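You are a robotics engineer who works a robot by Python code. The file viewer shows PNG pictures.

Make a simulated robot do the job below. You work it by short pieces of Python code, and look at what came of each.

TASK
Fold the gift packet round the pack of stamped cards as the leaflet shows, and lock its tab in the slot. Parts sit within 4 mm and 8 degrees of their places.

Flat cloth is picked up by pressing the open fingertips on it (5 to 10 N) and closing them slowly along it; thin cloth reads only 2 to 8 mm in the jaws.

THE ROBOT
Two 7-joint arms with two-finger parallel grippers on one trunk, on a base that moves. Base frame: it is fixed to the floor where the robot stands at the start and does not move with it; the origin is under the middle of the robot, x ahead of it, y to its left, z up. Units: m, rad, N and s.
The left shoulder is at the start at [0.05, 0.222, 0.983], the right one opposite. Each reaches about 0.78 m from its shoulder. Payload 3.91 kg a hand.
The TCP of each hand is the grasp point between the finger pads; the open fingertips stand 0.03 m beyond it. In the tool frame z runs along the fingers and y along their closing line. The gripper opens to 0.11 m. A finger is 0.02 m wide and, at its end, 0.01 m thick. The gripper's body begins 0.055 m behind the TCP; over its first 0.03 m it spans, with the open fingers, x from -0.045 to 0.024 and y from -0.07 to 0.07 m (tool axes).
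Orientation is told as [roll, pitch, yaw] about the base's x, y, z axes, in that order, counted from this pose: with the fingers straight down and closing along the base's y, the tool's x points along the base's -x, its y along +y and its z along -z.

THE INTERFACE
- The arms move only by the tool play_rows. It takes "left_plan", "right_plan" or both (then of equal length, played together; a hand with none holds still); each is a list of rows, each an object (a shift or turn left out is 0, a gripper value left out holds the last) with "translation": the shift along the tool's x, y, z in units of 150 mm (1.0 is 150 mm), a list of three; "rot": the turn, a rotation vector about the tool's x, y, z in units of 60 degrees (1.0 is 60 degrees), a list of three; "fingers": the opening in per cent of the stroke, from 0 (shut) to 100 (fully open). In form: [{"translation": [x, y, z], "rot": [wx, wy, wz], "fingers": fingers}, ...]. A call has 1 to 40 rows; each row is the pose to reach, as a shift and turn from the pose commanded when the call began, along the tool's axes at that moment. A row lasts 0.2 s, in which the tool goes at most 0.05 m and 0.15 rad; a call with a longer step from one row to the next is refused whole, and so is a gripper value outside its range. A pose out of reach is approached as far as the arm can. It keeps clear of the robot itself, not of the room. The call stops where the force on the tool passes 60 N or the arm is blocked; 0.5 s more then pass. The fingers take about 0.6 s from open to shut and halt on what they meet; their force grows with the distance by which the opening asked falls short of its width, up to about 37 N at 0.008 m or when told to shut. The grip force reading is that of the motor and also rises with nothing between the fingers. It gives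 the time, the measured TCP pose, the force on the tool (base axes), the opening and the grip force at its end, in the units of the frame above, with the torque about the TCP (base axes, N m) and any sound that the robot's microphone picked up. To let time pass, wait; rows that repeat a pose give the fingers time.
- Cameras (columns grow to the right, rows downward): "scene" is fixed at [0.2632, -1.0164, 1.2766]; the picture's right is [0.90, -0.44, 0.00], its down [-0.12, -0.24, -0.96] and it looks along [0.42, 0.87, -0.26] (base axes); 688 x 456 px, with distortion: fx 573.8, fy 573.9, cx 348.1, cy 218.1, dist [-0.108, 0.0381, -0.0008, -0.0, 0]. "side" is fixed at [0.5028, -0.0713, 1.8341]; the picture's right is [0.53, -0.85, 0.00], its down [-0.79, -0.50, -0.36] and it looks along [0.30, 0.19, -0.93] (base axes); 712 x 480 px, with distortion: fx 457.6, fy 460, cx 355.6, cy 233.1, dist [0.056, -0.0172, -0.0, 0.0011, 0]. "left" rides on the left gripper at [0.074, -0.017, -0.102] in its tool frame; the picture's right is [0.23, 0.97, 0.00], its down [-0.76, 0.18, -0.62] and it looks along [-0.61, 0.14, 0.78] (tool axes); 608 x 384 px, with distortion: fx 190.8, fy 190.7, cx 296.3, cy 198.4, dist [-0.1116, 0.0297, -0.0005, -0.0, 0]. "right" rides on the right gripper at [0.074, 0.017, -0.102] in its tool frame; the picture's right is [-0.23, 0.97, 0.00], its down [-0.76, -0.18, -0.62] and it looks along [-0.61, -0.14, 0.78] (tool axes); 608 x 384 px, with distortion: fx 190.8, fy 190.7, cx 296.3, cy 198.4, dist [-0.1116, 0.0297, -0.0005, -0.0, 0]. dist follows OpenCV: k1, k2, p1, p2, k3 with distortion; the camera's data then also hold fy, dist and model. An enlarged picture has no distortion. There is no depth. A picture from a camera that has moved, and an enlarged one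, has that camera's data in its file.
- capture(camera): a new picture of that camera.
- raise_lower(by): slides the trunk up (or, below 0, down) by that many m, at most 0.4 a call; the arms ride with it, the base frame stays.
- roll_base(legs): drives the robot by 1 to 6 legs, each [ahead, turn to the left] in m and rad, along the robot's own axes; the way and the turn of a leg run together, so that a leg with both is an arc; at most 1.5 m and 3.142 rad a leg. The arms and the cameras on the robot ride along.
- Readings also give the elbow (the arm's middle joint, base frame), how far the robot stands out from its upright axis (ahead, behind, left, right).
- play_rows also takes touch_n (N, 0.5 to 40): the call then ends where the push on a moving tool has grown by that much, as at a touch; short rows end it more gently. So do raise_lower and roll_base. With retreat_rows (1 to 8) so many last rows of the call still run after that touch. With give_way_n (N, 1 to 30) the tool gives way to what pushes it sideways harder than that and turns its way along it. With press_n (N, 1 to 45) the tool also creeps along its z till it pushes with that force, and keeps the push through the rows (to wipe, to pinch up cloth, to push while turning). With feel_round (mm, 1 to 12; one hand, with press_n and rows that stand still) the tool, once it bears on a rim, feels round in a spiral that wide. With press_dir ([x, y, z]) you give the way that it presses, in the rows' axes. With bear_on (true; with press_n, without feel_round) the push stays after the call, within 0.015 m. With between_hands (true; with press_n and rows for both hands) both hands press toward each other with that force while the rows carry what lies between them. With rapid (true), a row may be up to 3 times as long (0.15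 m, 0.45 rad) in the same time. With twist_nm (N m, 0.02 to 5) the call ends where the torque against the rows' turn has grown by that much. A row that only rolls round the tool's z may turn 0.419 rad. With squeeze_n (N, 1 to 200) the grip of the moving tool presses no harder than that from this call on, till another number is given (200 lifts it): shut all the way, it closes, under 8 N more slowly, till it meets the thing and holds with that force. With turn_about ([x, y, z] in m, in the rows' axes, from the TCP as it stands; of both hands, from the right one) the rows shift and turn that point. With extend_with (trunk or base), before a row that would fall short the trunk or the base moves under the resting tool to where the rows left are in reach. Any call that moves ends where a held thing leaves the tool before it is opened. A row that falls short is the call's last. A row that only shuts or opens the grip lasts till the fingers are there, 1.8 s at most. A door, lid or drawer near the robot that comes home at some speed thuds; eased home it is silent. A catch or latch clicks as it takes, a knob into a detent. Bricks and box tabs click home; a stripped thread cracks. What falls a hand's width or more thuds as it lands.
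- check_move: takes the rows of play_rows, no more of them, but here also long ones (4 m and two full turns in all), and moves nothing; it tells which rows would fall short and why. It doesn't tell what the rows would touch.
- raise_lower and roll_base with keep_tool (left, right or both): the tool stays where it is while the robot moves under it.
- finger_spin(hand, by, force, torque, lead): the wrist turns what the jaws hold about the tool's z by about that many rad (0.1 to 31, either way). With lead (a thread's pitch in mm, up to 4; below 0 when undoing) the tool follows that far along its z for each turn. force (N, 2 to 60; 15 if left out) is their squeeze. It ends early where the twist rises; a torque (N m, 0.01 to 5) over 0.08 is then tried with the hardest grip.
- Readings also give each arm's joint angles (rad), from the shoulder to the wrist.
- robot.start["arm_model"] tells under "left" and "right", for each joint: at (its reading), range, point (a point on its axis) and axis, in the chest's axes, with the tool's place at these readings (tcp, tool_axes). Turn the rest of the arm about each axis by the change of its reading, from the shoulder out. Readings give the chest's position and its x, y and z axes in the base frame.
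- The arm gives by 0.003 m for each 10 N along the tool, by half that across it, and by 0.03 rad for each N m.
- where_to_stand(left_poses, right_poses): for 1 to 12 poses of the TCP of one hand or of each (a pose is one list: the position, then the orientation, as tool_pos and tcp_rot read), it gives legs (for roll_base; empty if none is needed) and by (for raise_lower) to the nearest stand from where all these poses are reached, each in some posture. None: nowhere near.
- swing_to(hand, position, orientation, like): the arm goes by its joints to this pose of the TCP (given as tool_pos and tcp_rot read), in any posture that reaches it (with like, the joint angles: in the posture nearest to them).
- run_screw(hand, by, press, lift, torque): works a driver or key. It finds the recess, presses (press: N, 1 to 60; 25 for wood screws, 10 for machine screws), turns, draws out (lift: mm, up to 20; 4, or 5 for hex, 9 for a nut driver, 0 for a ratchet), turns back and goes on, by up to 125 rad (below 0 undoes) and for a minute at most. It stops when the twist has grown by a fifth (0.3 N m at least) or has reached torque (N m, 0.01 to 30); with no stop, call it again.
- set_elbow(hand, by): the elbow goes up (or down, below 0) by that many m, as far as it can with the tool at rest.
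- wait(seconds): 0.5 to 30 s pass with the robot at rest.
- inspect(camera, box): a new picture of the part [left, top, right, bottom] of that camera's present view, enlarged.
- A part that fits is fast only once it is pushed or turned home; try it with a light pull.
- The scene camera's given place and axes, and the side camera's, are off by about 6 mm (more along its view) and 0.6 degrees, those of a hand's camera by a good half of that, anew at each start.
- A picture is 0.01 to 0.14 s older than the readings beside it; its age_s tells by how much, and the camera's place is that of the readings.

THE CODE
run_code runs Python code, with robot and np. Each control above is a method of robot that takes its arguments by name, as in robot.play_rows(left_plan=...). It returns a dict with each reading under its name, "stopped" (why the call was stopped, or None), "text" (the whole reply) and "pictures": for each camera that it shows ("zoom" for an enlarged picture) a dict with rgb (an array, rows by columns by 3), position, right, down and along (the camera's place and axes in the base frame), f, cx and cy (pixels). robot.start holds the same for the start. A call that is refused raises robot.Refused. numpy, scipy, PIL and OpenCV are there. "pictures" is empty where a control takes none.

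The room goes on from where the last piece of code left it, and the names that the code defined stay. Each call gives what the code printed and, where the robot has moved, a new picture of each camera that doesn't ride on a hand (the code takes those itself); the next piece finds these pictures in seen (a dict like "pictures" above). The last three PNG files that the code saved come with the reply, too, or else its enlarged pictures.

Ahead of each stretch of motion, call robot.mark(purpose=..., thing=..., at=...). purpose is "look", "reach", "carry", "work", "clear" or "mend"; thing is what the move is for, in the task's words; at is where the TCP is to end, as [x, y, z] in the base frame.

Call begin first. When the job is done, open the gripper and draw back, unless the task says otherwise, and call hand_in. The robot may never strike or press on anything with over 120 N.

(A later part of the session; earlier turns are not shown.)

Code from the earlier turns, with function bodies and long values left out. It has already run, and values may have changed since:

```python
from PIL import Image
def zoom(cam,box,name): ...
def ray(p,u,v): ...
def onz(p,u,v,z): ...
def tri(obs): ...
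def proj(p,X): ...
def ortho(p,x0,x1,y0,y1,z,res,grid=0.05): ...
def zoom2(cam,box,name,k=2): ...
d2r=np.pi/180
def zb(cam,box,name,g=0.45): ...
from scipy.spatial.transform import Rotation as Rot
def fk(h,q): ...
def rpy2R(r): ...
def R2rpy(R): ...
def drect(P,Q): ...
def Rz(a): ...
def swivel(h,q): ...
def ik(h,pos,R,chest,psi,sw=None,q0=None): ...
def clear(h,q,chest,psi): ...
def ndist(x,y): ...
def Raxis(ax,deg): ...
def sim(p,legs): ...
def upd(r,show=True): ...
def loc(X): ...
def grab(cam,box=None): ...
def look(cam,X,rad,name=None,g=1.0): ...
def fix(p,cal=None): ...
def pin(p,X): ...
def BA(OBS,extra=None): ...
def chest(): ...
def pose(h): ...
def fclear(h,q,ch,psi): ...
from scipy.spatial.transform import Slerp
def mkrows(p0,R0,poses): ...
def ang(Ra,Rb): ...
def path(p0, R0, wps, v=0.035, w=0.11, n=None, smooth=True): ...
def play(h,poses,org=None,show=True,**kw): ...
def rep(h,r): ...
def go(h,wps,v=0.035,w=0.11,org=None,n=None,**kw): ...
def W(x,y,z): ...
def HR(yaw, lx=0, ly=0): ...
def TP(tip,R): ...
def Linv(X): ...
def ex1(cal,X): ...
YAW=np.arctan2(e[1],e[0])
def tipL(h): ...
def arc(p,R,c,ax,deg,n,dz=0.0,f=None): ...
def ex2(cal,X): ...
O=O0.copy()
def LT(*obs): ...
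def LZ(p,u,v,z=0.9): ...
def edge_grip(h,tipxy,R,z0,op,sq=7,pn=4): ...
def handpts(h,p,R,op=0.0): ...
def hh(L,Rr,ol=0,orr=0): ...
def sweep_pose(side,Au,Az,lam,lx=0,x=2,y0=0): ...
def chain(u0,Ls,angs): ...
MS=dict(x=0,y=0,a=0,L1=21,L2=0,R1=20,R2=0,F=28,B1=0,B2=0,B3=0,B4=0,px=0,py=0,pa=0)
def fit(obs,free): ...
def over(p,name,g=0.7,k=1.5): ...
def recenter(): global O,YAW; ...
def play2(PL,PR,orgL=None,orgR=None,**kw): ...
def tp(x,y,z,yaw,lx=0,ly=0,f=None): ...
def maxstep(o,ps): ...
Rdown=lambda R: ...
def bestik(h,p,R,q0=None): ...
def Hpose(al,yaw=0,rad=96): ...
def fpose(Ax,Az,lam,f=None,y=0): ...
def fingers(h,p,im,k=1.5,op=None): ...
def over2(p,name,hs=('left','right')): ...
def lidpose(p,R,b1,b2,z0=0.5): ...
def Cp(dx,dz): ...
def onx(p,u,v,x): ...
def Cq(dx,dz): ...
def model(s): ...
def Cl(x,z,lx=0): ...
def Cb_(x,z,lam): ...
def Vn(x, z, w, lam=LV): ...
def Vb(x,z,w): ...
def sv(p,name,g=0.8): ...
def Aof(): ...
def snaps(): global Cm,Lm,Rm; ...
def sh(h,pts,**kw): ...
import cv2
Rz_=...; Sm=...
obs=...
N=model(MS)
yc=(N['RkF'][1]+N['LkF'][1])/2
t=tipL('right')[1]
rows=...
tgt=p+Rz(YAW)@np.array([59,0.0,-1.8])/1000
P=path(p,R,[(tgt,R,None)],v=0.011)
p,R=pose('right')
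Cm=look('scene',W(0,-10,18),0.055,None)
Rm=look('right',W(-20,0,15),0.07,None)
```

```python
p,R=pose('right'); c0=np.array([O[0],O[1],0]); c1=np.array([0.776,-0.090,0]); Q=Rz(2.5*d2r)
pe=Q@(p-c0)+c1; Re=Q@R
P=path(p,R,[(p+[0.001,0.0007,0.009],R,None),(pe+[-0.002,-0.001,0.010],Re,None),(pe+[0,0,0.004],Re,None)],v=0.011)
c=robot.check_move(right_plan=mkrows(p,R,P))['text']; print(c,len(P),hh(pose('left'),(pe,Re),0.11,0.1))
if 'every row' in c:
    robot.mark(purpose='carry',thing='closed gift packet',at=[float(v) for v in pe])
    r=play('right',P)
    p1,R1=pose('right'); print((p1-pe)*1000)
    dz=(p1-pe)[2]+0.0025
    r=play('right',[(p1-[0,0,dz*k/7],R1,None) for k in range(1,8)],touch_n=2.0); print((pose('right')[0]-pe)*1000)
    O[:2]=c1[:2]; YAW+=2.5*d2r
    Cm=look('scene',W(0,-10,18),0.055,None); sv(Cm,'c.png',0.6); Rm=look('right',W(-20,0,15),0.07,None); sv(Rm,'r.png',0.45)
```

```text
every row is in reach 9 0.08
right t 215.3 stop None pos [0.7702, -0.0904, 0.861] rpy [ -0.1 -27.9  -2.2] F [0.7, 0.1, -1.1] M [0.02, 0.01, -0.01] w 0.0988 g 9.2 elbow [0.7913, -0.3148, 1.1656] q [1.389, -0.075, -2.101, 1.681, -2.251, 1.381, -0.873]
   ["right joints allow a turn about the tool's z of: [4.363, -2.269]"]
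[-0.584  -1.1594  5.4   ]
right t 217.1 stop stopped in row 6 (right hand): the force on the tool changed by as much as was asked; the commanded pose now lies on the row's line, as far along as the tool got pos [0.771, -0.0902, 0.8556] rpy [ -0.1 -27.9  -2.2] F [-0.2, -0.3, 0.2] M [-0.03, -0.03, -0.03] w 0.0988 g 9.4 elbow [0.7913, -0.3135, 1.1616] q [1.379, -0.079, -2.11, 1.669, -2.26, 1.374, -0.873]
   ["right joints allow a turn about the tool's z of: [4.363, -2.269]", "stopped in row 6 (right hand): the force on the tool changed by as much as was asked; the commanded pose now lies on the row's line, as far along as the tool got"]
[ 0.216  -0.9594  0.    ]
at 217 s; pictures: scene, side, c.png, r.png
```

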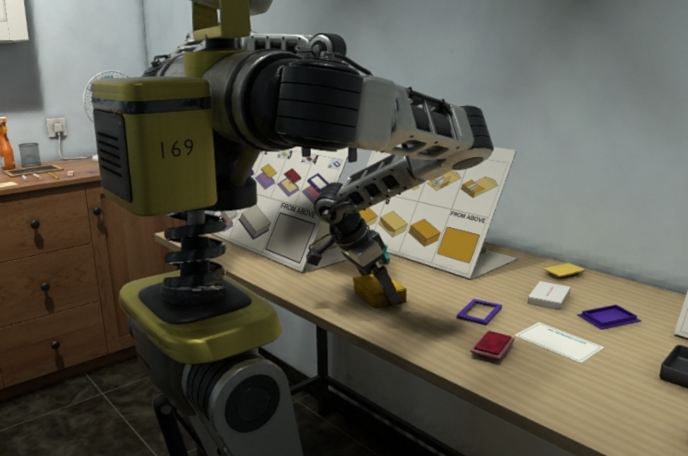

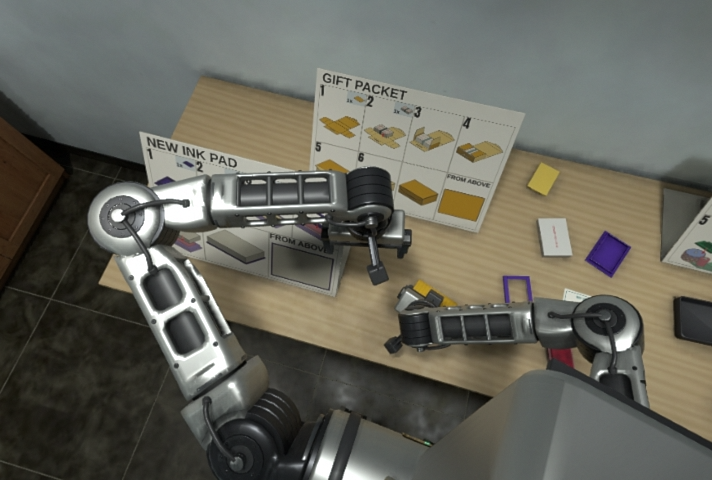

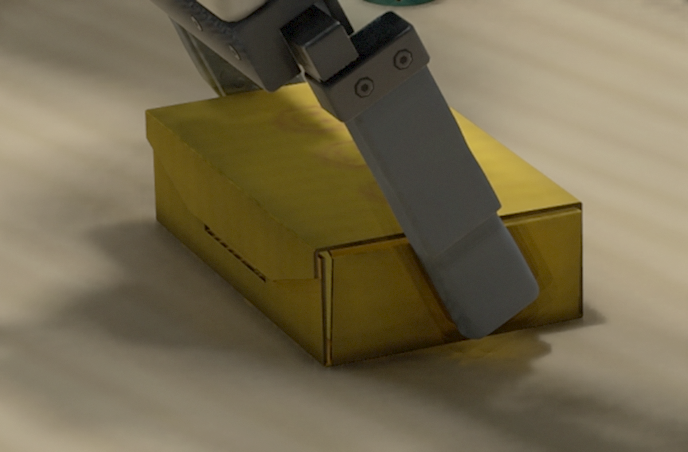

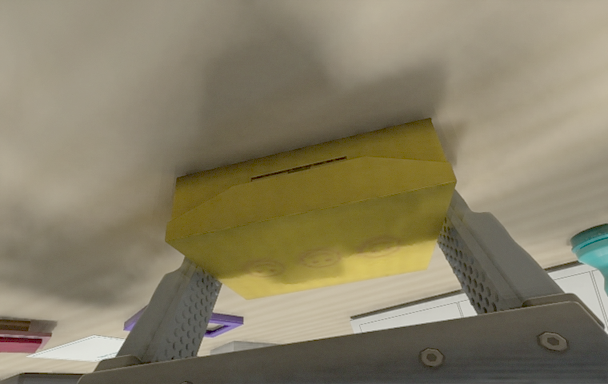

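```python
p,R=pose('right'); Re=rpy2R([0,0,5*d2r]); endp=np.array([0.77,-0.27,1.08])
up=-R[:,2]
P=[(p,R,0.102),(p,R,0.106),(p+up*0.001,R,0.11),(p+up*0.004,R,0.11)]+path(p+up*0.004,R,[(p+up*0.035+[0,0,0.025],R,0.11),(p+[-0.015,-0.05,0.13],Slerp([0,1],Rot.from_matrix([R,Re]))(0.5).as_matrix(),0.11),(endp,Re,0.11)],v=0.036,w=0.11)
c=robot.check_move(right_plan=mkrows(p,R,P))['text']; print(c,len(P),min(hh(pose('left'),w,0.11,0.11) for w in P),[np.round((w[0]-p)*1000).tolist() for w in P[3:9]])
if 'every row' in c:
    robot.mark(purpose='clear',thing='closed gift packet',at=[float(v) for v in endp])
    r=play('right',P)
    Cm=look('scene',W(0,0,15),0.05,None); sv(Cm,'c.png',0.6); Sm=look('side',W(0,0,20),0.06,None); sv(Sm,'s.png',0.7); Rm=look('right',W(0,0,15),0.06,None); sv(Rm,'r.png',0.6)
```

```text
every row is in reach 15 0.056 [[-2.0, 0.0, 4.0], [-7.0, 0.0, 22.0], [-12.0, -2.0, 45.0], [-15.0, -11.0, 70.0], [-16.0, -27.0, 96.0], [-15.0, -47.0, 122.0]]
right t 220.6 stop None pos [0.7683, -0.2692, 1.0792] rpy [ 0.2 -0.3  4.9] F [-0.2, -0.5, -0.5] M [0.0, -0.01, 0.03] w 0.11 g 0.1 elbow [0.7738, -0.5574, 1.273] q [1.782, 0.782, -1.646, 2.231, -1.41, 1.536, -1.569]
   ["right joints allow a turn about the tool's z of: [4.887, -1.396]"]
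at 221 s; pictures: scene, side, c.png, s.png, r.png
```

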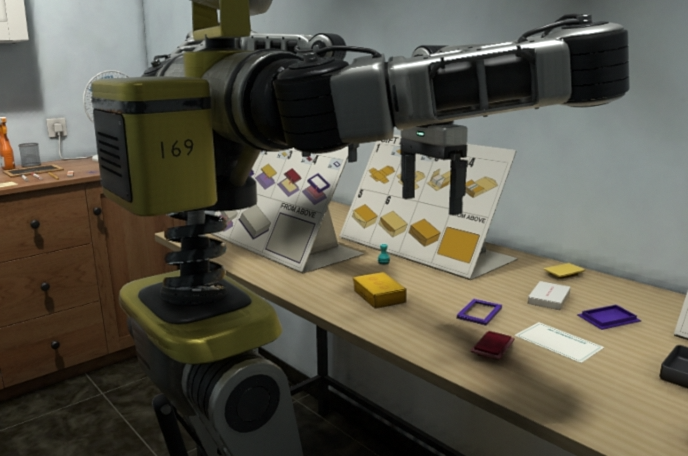

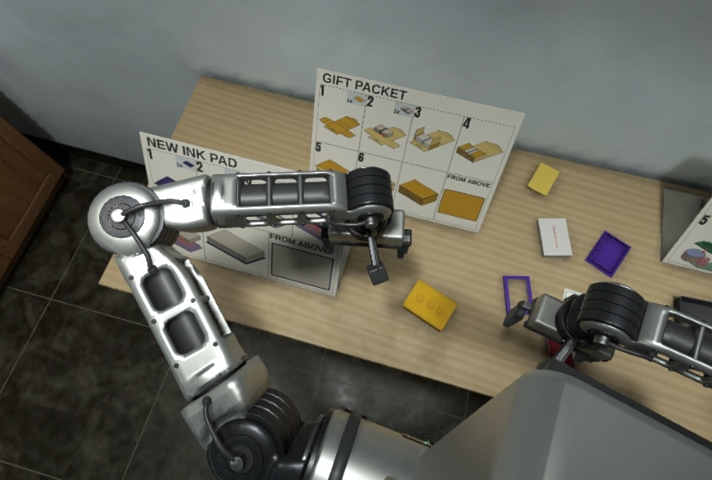

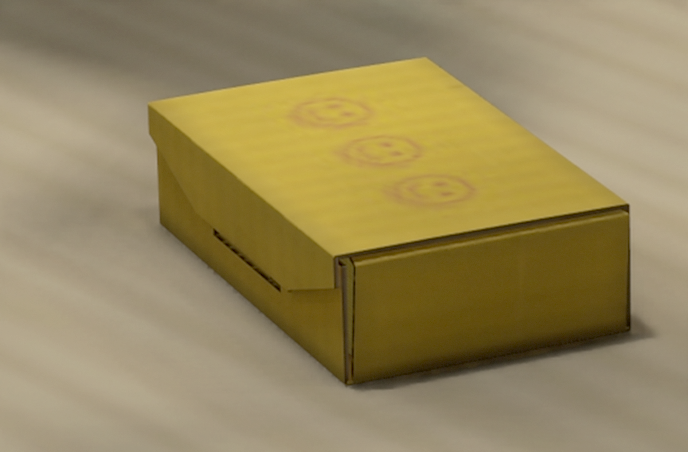

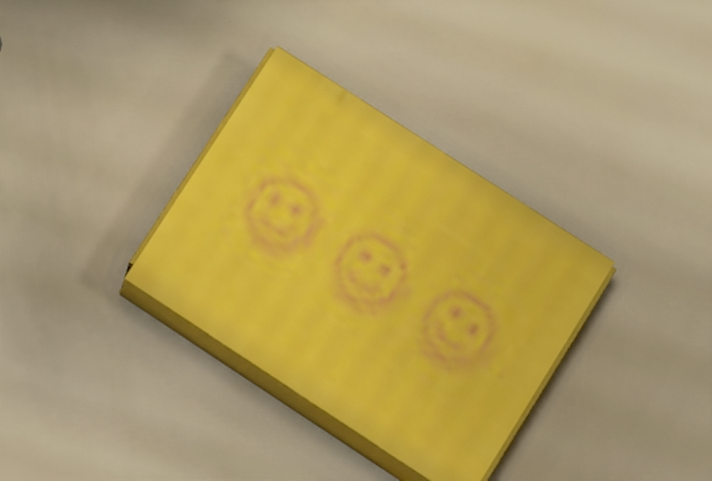

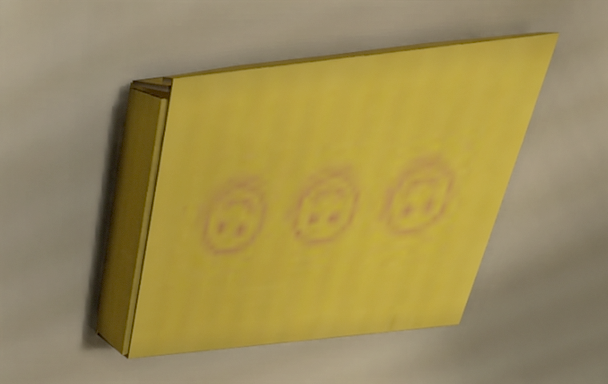

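```python
r=upd(robot.wait(seconds=5),False); print([l for l in r['text'].split('\n') if 'heard' in l])
C2=look('scene',W(0,0,15),0.05,None); sv(C2,'c.png',0.6)
print('change',np.abs(cv2.GaussianBlur(C2['rgb'],(5,5),0).astype(int)-cv2.GaussianBlur(Cm['rgb'],(5,5),0)).max())
obs=[('RhF',Cm,353,383),('FhR',Cm,346,385),('RhB',Cm,627,330),('BhR',Cm,631,329),('RkB',Cm,628,213),('RkF',Cm,354,265),('BkR',Cm,629,205),('BkL',Cm,426,57),('BlR',Cm,334,258),('BlL',Cm,148,103),('FtR',Cm,342,266),('BcR',Cm,336,289),('BeR',Cm,287,291),('FhL',Cm,161,224),
('LkB',Sm,272,48),('LkF',Sm,129,262),('RkB',Sm,616,269),('BkL',Sm,277,47),('BkR',Sm,613,266)]
fit(obs,['x','y','a','R1','L1','F','B1','B2','B3'])
s0=robot.start['pictures']['side']['rgb']; s1=robot.capture(camera='side')['pictures']['side']['rgb']
c0_=robot.start['pictures']['scene']['rgb']; c1_=robot.capture(camera='scene')['pictures']['scene']['rgb']
Image.fromarray(np.hstack([s0,s1])).save('a.png'); Image.fromarray(np.hstack([c0_,c1_])).save('b.png')
```

```text
[]
change 3
{'x': 0.2, 'y': -0.3, 'a': -0.1, 'R1': 89.2, 'L1': 87.4, 'F': 86.4, 'B1': 92.0, 'B2': 87.7, 'B3': 88.9} res mm [0.2 0.8 0.5 1.  0.3 0.1 0.8 0.7 0.8 1.  0.3 0.6 0.3 0.9 0.3 0.3 0.2 0.7 0.3]
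at 226 s; pictures: scene, side, c.png, a.png, b.png
```

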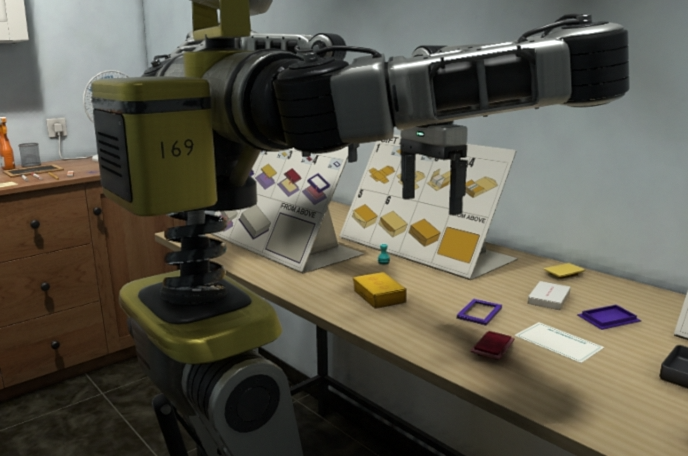

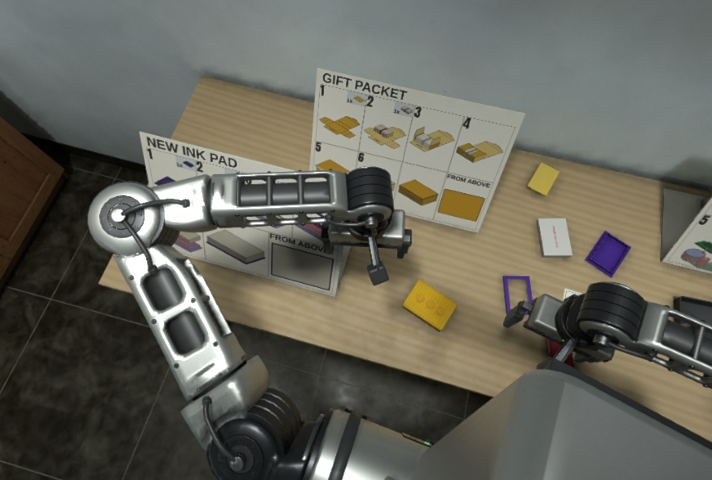

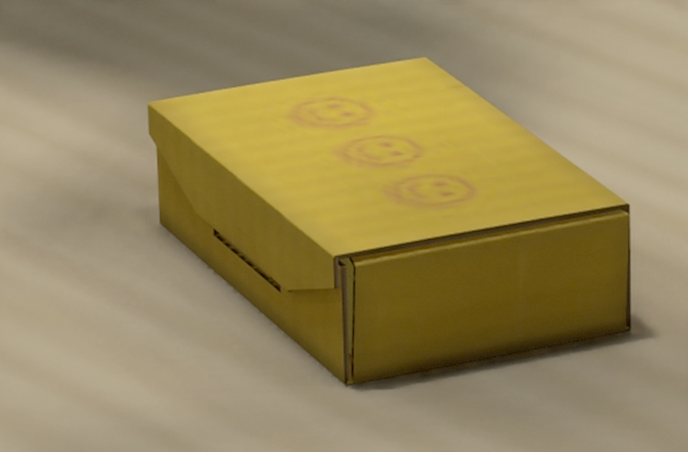

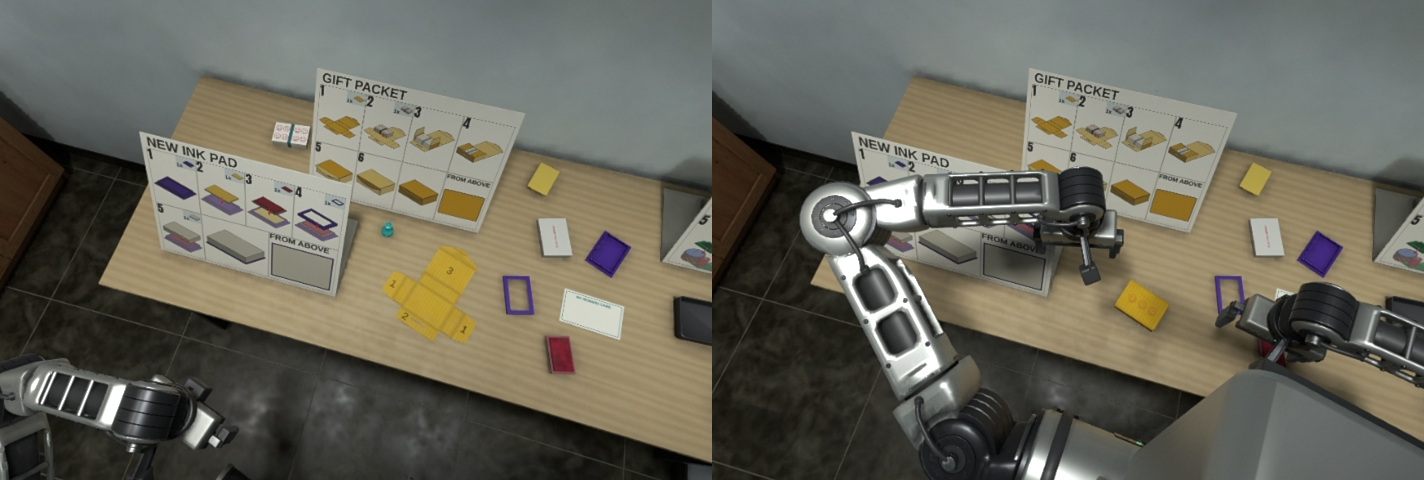

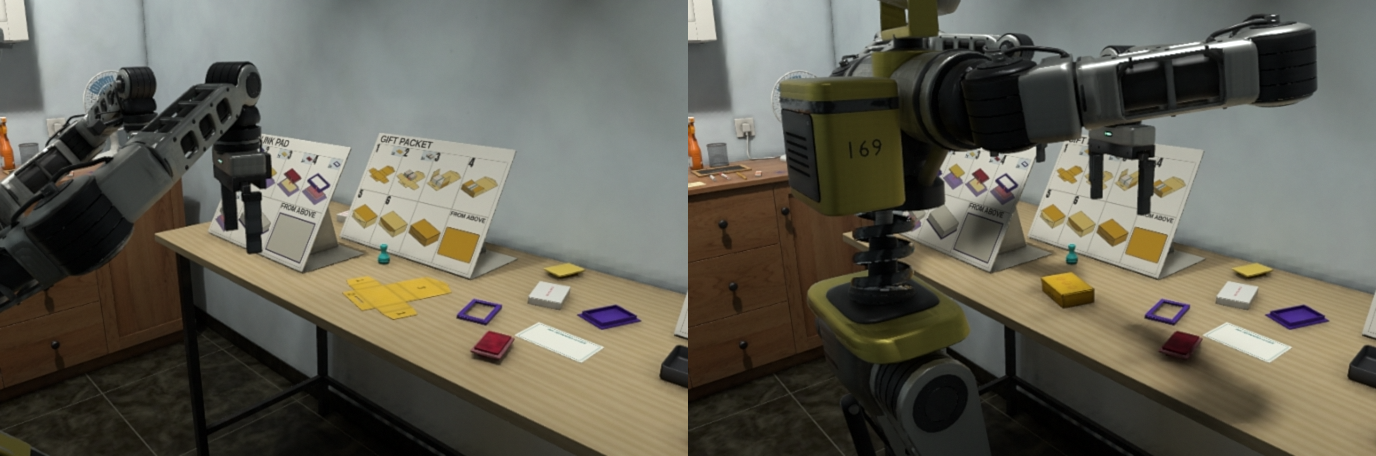

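Request:
hand_in()

```text
Handed in.
```

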